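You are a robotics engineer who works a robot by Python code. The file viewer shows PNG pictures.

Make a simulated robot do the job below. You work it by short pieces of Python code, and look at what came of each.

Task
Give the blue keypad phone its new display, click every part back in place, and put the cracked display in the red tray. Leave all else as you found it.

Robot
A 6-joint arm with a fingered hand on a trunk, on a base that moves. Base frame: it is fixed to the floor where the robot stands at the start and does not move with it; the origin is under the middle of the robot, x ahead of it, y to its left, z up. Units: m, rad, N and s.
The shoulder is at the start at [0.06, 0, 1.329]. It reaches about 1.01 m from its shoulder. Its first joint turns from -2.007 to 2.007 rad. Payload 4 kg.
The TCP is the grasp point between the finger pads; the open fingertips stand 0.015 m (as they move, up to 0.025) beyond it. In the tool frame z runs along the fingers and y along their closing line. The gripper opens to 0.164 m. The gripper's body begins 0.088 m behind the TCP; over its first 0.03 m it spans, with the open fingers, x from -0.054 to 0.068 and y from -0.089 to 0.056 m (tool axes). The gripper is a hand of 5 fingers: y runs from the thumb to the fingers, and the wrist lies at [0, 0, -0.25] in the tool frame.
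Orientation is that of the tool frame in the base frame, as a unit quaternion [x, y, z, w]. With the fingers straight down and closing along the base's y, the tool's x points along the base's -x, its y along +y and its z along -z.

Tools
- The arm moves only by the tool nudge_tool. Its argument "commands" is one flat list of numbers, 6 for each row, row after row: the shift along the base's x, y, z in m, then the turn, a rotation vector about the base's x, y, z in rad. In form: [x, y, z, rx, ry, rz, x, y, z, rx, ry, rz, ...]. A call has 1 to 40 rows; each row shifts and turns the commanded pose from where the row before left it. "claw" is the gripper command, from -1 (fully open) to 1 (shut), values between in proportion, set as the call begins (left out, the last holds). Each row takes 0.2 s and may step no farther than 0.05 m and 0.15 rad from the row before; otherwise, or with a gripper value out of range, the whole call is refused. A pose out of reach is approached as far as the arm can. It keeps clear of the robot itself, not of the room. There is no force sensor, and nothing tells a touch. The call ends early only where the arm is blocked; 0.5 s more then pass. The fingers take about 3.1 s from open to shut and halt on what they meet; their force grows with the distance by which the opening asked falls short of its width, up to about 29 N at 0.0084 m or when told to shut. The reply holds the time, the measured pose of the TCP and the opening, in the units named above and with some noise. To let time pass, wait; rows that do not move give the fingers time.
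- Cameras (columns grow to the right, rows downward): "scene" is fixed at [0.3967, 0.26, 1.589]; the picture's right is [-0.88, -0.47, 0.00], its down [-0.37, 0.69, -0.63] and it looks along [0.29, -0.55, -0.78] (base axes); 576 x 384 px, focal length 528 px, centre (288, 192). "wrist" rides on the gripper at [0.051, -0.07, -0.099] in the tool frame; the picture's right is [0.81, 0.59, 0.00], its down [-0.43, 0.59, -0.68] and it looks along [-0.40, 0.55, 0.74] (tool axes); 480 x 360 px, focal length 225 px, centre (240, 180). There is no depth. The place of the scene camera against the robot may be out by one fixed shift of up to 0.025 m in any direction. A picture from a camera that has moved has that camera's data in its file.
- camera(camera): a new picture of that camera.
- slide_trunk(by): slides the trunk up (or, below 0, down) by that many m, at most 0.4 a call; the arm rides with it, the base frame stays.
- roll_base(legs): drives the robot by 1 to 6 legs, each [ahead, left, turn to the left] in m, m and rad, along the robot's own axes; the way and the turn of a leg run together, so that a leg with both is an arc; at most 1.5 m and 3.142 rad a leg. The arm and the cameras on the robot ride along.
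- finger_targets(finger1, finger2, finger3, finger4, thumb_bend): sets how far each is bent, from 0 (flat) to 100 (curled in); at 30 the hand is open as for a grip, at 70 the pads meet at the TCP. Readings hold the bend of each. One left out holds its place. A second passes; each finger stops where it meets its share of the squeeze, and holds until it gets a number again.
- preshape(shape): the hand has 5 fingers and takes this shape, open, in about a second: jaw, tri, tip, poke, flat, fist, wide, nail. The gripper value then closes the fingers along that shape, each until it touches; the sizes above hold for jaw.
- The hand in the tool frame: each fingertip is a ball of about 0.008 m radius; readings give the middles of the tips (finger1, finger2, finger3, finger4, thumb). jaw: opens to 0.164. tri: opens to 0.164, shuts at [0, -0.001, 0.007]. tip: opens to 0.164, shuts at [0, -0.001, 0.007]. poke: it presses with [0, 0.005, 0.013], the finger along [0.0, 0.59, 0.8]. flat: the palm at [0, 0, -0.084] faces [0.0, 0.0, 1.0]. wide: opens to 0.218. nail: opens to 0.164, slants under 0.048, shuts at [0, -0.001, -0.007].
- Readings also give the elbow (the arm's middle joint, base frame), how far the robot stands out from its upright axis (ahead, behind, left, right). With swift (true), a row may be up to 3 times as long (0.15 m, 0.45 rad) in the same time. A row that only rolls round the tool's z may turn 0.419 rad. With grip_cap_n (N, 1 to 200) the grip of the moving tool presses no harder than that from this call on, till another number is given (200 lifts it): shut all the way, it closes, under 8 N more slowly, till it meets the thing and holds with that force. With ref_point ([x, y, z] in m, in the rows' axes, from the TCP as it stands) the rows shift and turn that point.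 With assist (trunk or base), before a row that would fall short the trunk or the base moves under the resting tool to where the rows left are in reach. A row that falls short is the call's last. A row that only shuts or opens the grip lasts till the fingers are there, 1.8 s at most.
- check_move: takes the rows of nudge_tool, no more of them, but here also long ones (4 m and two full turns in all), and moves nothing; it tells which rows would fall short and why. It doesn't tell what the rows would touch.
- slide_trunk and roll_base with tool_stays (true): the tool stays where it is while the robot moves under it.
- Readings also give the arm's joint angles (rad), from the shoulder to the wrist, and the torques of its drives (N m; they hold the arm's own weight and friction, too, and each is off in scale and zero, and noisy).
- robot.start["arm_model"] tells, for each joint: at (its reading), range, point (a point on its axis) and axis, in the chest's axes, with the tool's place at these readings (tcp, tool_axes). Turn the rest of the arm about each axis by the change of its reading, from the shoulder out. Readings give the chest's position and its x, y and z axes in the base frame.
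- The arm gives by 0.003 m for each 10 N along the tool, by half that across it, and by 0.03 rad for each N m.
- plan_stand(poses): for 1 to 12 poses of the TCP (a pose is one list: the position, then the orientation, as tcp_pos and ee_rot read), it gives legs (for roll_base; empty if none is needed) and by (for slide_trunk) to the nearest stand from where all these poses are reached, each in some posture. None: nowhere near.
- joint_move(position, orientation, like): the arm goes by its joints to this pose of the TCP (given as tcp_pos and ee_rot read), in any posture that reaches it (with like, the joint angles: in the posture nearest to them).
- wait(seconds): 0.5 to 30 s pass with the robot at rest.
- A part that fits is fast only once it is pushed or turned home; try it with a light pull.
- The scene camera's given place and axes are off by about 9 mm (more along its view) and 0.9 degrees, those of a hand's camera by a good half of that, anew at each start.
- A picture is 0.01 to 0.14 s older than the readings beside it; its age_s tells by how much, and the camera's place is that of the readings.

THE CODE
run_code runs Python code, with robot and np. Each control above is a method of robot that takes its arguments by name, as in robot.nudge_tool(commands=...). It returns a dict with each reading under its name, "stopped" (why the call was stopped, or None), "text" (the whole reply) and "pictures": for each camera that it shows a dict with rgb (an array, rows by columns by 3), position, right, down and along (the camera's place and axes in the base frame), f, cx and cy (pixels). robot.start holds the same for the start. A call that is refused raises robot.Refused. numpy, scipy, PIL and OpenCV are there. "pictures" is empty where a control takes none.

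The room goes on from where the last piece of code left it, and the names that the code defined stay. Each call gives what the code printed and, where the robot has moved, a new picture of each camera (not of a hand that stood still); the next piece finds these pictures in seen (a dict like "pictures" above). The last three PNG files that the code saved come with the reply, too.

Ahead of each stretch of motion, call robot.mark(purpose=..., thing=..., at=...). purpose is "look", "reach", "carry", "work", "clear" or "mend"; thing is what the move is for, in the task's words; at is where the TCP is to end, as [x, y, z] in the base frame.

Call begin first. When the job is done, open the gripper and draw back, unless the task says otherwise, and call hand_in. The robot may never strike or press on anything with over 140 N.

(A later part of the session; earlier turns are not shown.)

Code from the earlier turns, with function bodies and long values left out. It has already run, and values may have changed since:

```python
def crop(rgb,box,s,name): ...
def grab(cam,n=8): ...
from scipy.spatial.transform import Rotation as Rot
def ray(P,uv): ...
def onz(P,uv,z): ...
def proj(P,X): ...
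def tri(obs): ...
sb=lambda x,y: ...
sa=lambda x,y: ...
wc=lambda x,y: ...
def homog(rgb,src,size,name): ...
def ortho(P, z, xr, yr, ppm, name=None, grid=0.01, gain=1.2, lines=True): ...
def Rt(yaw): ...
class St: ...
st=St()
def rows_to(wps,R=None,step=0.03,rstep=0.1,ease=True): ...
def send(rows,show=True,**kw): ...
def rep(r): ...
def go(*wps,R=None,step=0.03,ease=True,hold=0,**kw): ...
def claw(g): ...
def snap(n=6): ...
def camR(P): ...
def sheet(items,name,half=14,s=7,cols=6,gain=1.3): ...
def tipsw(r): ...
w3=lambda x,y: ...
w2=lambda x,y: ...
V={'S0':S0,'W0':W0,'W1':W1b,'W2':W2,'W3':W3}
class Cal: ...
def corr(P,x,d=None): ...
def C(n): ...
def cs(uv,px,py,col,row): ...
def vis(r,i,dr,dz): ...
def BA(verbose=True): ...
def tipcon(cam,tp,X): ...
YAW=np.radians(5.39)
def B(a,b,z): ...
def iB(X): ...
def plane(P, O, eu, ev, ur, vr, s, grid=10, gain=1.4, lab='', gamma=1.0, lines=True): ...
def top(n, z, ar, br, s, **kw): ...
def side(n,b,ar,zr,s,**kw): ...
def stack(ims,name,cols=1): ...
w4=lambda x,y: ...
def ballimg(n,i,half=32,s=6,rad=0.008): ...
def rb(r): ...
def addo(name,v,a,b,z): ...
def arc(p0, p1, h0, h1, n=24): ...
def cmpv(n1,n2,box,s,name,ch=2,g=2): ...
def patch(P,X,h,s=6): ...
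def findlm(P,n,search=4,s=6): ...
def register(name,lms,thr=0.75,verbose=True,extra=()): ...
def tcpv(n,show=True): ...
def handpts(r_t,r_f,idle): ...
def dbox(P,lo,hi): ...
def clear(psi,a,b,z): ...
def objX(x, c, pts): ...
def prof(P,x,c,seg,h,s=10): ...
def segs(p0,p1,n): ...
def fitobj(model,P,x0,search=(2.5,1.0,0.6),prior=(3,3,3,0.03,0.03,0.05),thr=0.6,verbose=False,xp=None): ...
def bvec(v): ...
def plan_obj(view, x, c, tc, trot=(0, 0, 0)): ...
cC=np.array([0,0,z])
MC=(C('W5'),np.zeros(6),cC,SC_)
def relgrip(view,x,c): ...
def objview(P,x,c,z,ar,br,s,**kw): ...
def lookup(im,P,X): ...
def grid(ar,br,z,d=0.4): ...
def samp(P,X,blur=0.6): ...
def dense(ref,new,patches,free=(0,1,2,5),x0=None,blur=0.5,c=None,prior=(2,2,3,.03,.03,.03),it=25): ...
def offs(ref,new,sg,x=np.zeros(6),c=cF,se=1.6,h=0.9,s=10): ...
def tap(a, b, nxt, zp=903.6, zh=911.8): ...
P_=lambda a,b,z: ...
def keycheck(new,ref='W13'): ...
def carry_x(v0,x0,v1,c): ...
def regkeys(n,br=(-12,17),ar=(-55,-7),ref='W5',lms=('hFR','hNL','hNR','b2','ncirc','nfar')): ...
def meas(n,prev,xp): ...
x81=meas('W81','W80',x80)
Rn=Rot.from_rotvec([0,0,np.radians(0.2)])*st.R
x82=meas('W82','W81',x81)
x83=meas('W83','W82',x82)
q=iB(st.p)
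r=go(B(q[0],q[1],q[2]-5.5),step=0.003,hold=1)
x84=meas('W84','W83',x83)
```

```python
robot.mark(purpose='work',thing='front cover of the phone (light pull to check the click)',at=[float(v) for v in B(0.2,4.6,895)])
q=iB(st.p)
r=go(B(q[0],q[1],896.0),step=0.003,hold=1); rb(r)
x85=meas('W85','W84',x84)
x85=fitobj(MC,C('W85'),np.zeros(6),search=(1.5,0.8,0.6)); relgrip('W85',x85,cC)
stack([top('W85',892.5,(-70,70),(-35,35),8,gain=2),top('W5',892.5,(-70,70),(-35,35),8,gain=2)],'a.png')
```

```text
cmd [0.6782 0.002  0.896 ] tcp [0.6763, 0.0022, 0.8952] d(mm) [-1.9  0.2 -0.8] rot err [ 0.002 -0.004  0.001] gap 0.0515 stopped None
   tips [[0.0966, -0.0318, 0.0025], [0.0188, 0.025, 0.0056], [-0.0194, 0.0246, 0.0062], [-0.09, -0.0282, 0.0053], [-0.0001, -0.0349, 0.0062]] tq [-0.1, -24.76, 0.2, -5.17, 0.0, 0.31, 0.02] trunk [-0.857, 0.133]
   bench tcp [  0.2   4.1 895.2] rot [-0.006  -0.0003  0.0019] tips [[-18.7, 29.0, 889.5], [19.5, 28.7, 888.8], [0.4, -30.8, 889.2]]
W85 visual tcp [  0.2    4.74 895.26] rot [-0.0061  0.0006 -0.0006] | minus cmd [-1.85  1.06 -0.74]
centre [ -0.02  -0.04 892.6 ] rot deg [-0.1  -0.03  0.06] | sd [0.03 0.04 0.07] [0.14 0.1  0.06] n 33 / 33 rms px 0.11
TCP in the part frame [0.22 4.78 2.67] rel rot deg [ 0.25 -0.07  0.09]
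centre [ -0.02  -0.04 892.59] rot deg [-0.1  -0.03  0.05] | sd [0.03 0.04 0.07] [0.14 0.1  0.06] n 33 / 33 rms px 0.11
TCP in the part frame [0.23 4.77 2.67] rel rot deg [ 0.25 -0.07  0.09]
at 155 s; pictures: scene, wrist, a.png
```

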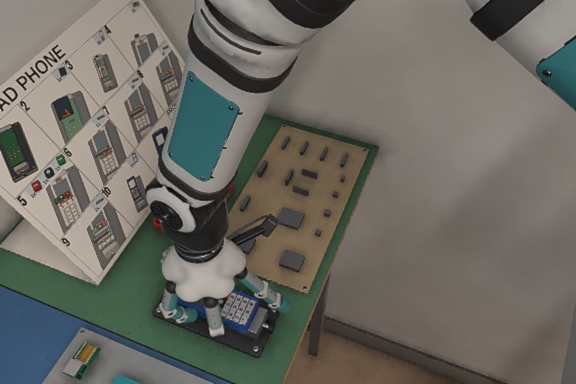

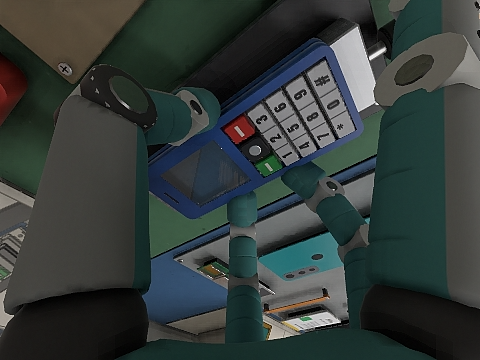

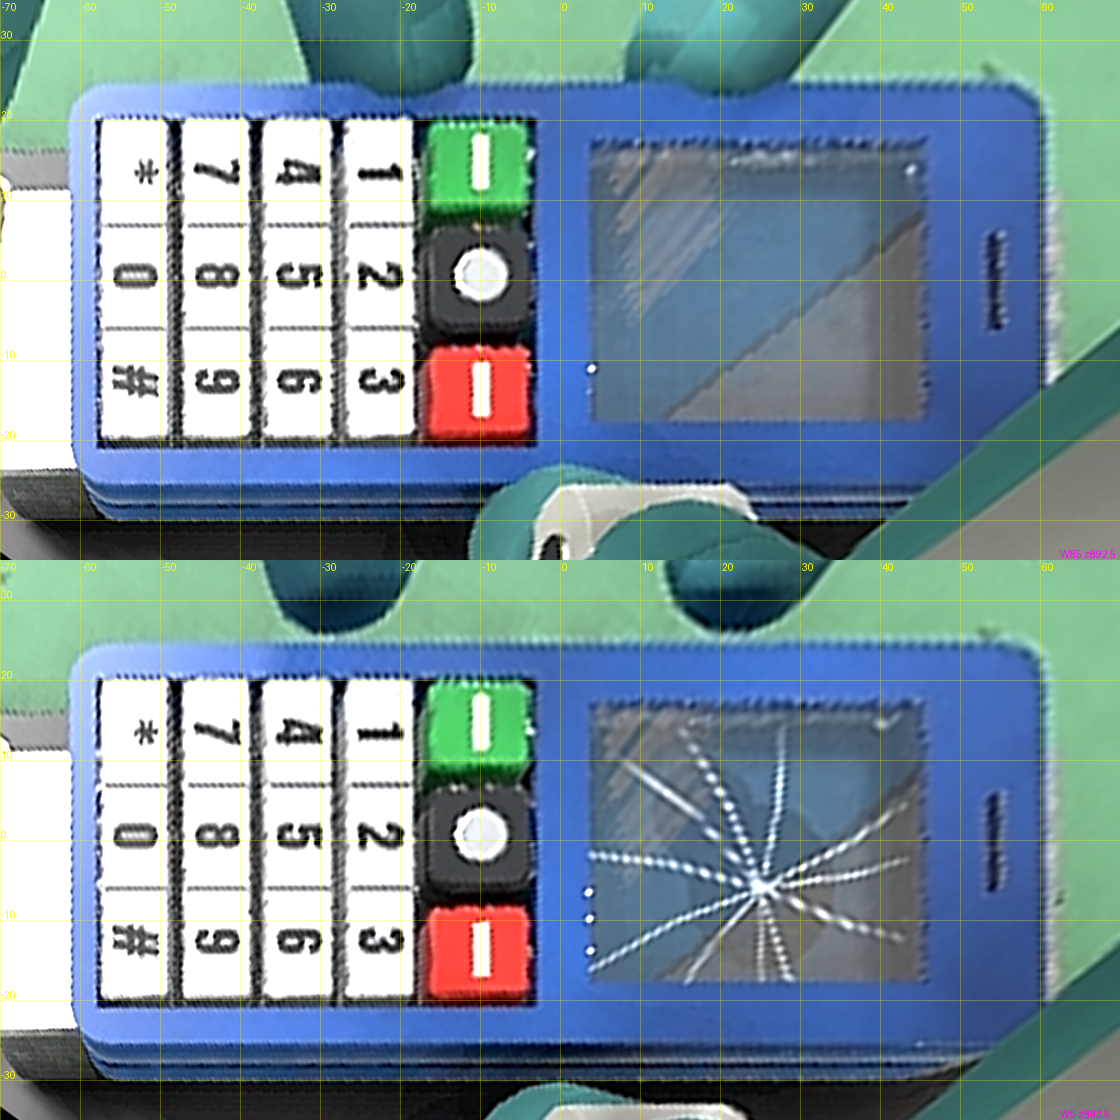

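```python
robot.mark(purpose='clear',thing='blue keypad phone',at=[float(v) for v in B(-60,-20,1010)])
r=send(np.zeros((1,6)),claw=claw(0.070)); rb(r)
if r['finger_gap']>0.062:
    V['W86']=snap(8); register('W86',['hFR','hNL','hNR','b2','ncirc','nfar'],verbose=False); regkeys('W86',br=(-17,18),ar=(-47,-7))
    x86=fitobj(MC,C('W86'),np.zeros(6),search=(1.5,0.8,0.6))
    if abs(x86[2])<0.4:
        p0=st.p.copy(); p1=B(-60,-20,1010); c0=p0+[0,0,0.07]; t=np.linspace(0,1,25)[1:,None]
        r=go(*list((1-t)**2*p0+2*(1-t)*t*c0+t**2*p1),R=Rt(YAW),step=0.025,hold=1,claw=-1); rb(r)
        V['W87']=snap(8); V['S87']=grab('scene',8)
        stack([crop(V['S0']['rgb'],(130,110,400,384),3.2,'t.png'),crop(V['S87']['rgb'],(130,110,400,384),3.2,'t.png')],'a.png',2)
        crop(V['W87']['rgb'],(60,20,380,280),3.5,'b.png')
```

```text
cmd [0.6782 0.002  0.896 ] tcp [0.677, 0.0024, 0.8962] d(mm) [-1.2  0.4  0.2] rot err [ 0.002 -0.002  0.001] gap 0.0695 stopped None
   tips [[0.109, -0.0348, -0.0071], [0.0252, 0.0351, 0.0067], [-0.0259, 0.035, 0.0055], [-0.1136, -0.0366, -0.0113], [0.0001, -0.0435, 0.007]] tq [-0.12, -23.08, 0.53, -4.68, -0.13, -0.05, 0.04] trunk [-0.857, 0.133]
   bench tcp [  0.9   4.2 896.2] rot [-0.0061  0.0017  0.0019] tips [[-24.4, 39.2, 889.4], [26.7, 39.3, 890.4], [0.9, -39.3, 889.5]]
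W86 d [-0.1  0.5  0.8  1.2  0.1 -0.3] [('k-22_-12', 1.0, [0.0, -0.0]), ('k-22_0', 1.0, [-0.0, 0.0]), ('k-22_12', 1.0, [-0.1, 0.0]), ('k-32_-12', 1.0, [0.0, -0.0]), ('k-32_0', 1.0, [0.0, 0.0]), ('k-32_12', 1.0, [-0.0, 0.0]), ('k-42_-12', 1.0, [0.0, -0.0]), ('k-42_0', 1.0, [0.0, 0.0]), ('k-42_12', 1.0, [-0.1, 0.0]), ('k_0', 1.0, [-0.0, 0.0]), ('k_13', 1.0, [0.0, -0.0]), ('hNL', 0.79, [-0.0, -0.1]), ('ncirc', 0.96, [0.1, 0.2]), ('nfar', 0.96, [-0.0, -0.1])]
centre [  0.01  -0.01 892.58] rot deg [-0.17  0.03  0.1 ] | sd [0.03 0.04 0.07] [0.14 0.1  0.06] n 33 / 33 rms px 0.11
cmd [ 0.6186 -0.0274  1.01  ] tcp [0.6185, -0.0265, 1.0108] d(mm) [-0.1  0.9  0.8] rot err [-0.     0.002 -0.002] gap 0.1642 stopped None
   tips [[0.1082, -0.0349, -0.0078], [0.0528, 0.0733, 0.0069], [-0.0527, 0.0732, 0.0068], [-0.111, -0.0366, -0.0094], [-0.0001, -0.0915, 0.0071]] tq [-0.41, -17.68, 0.51, -5.93, -0.23, 0.12, 0.17] trunk [-0.857, 0.133]
   bench tcp [ -60.1  -19.  1010.8] rot [-0.0001  0.002  -0.002 ] tips [[-112.7, 54.4, 1004.0], [-7.2, 54.0, 1003.9], [-60.2, -110.5, 1003.7]]
at 159 s; pictures: scene, wrist, t.png, a.png, b.png
```

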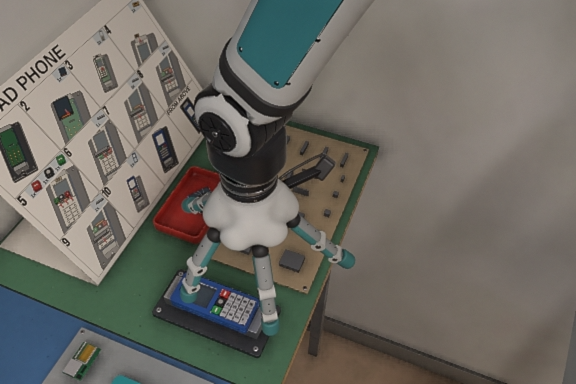

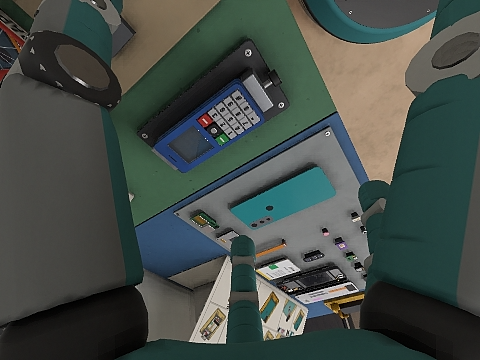

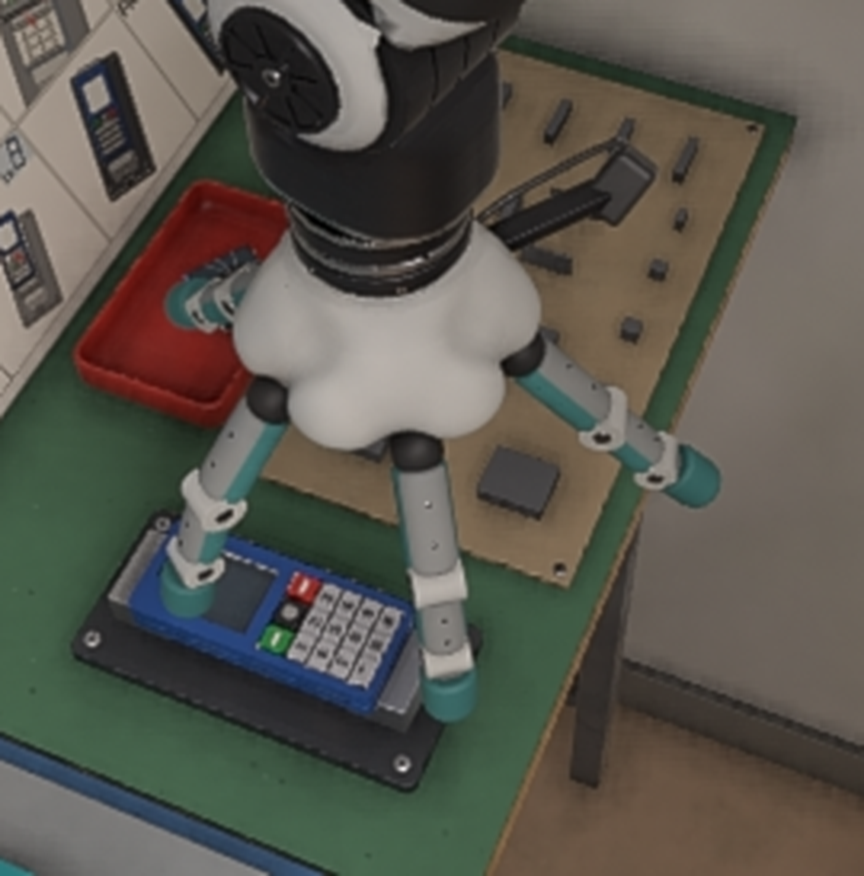

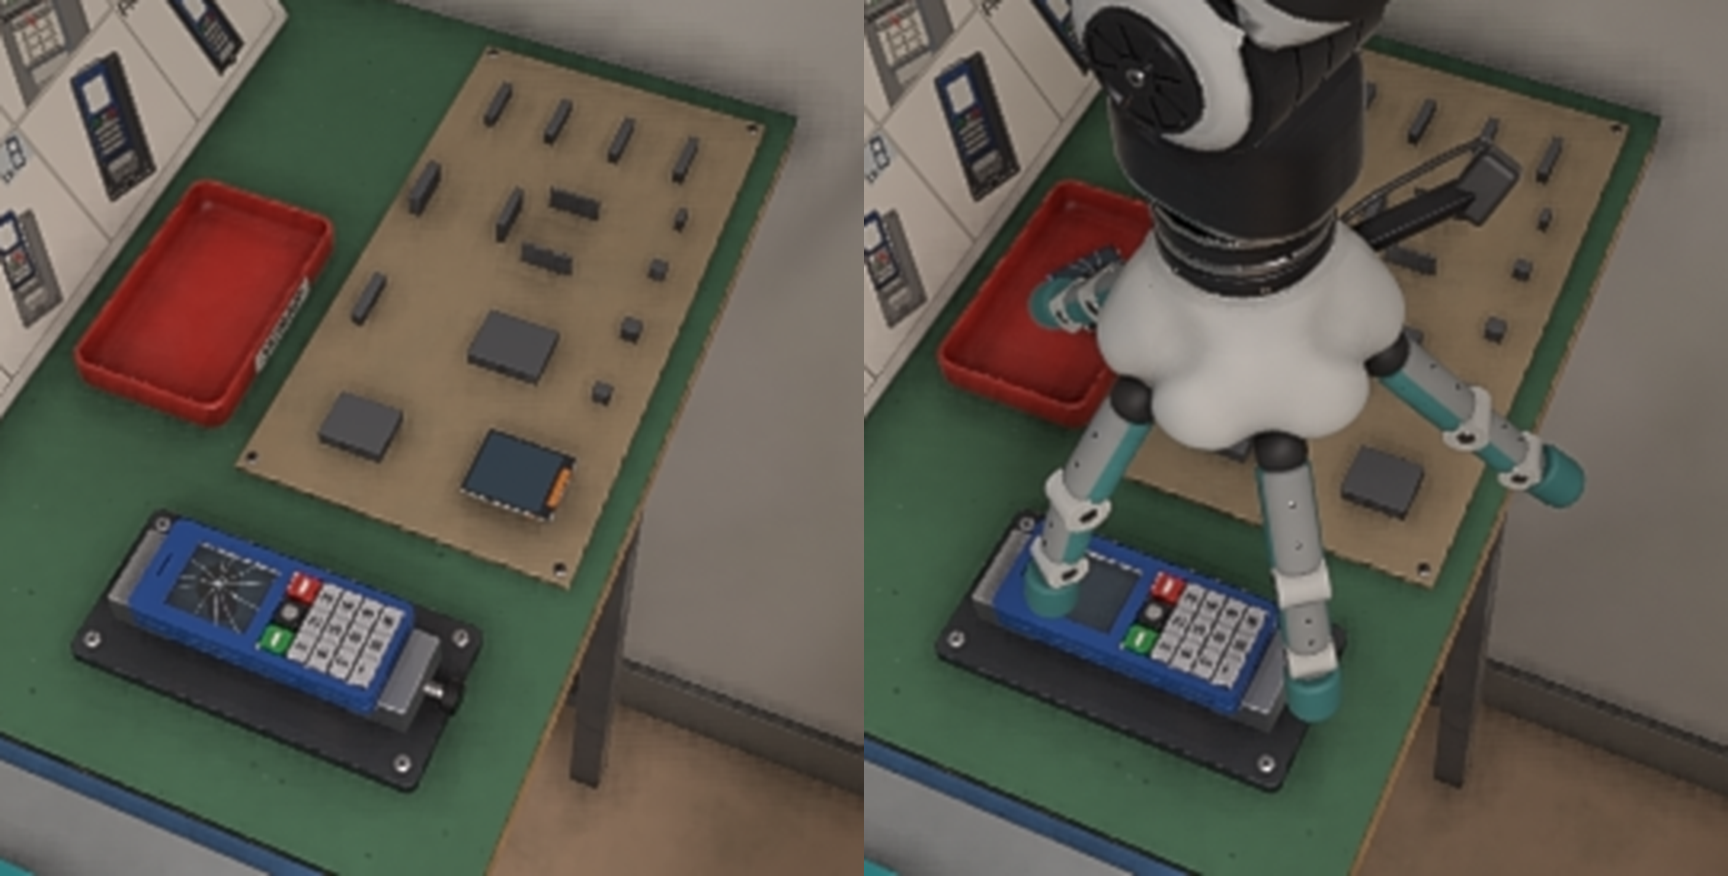

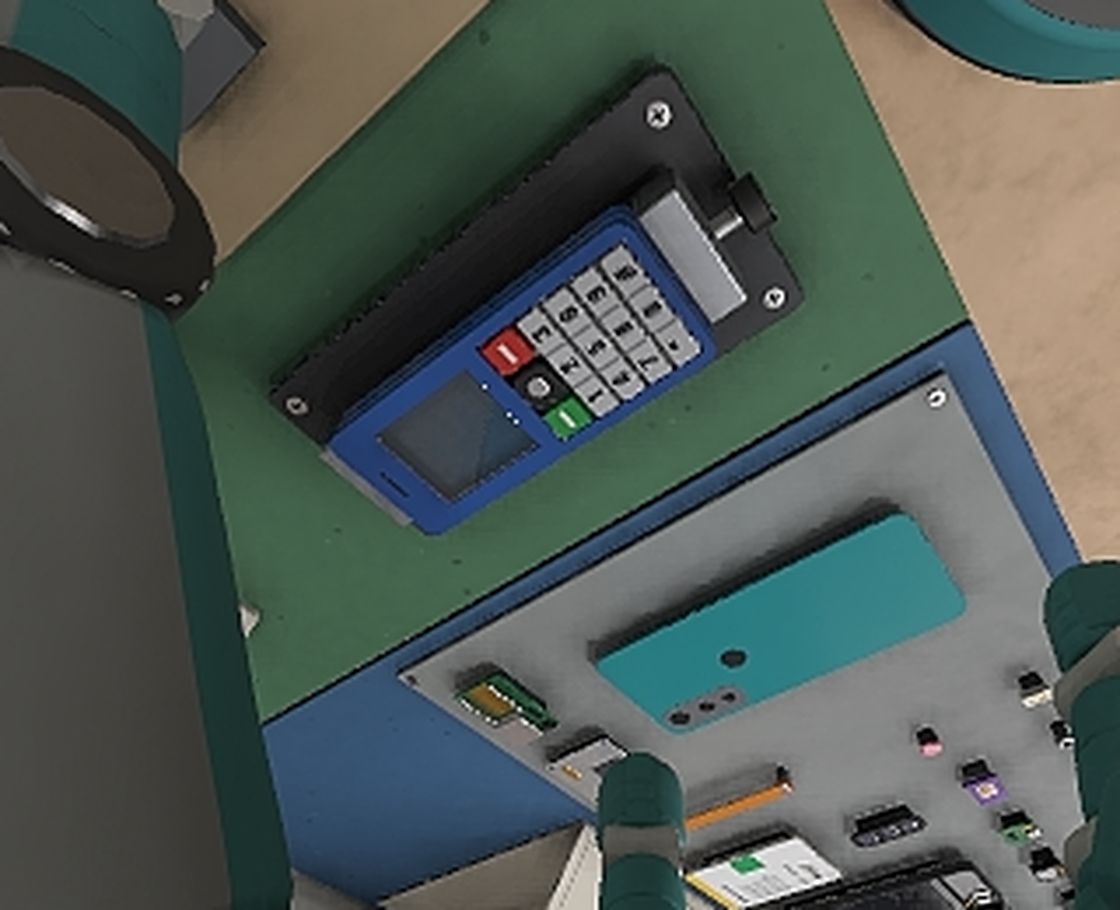

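Request:
hand_in()

```text
Handed in.
```

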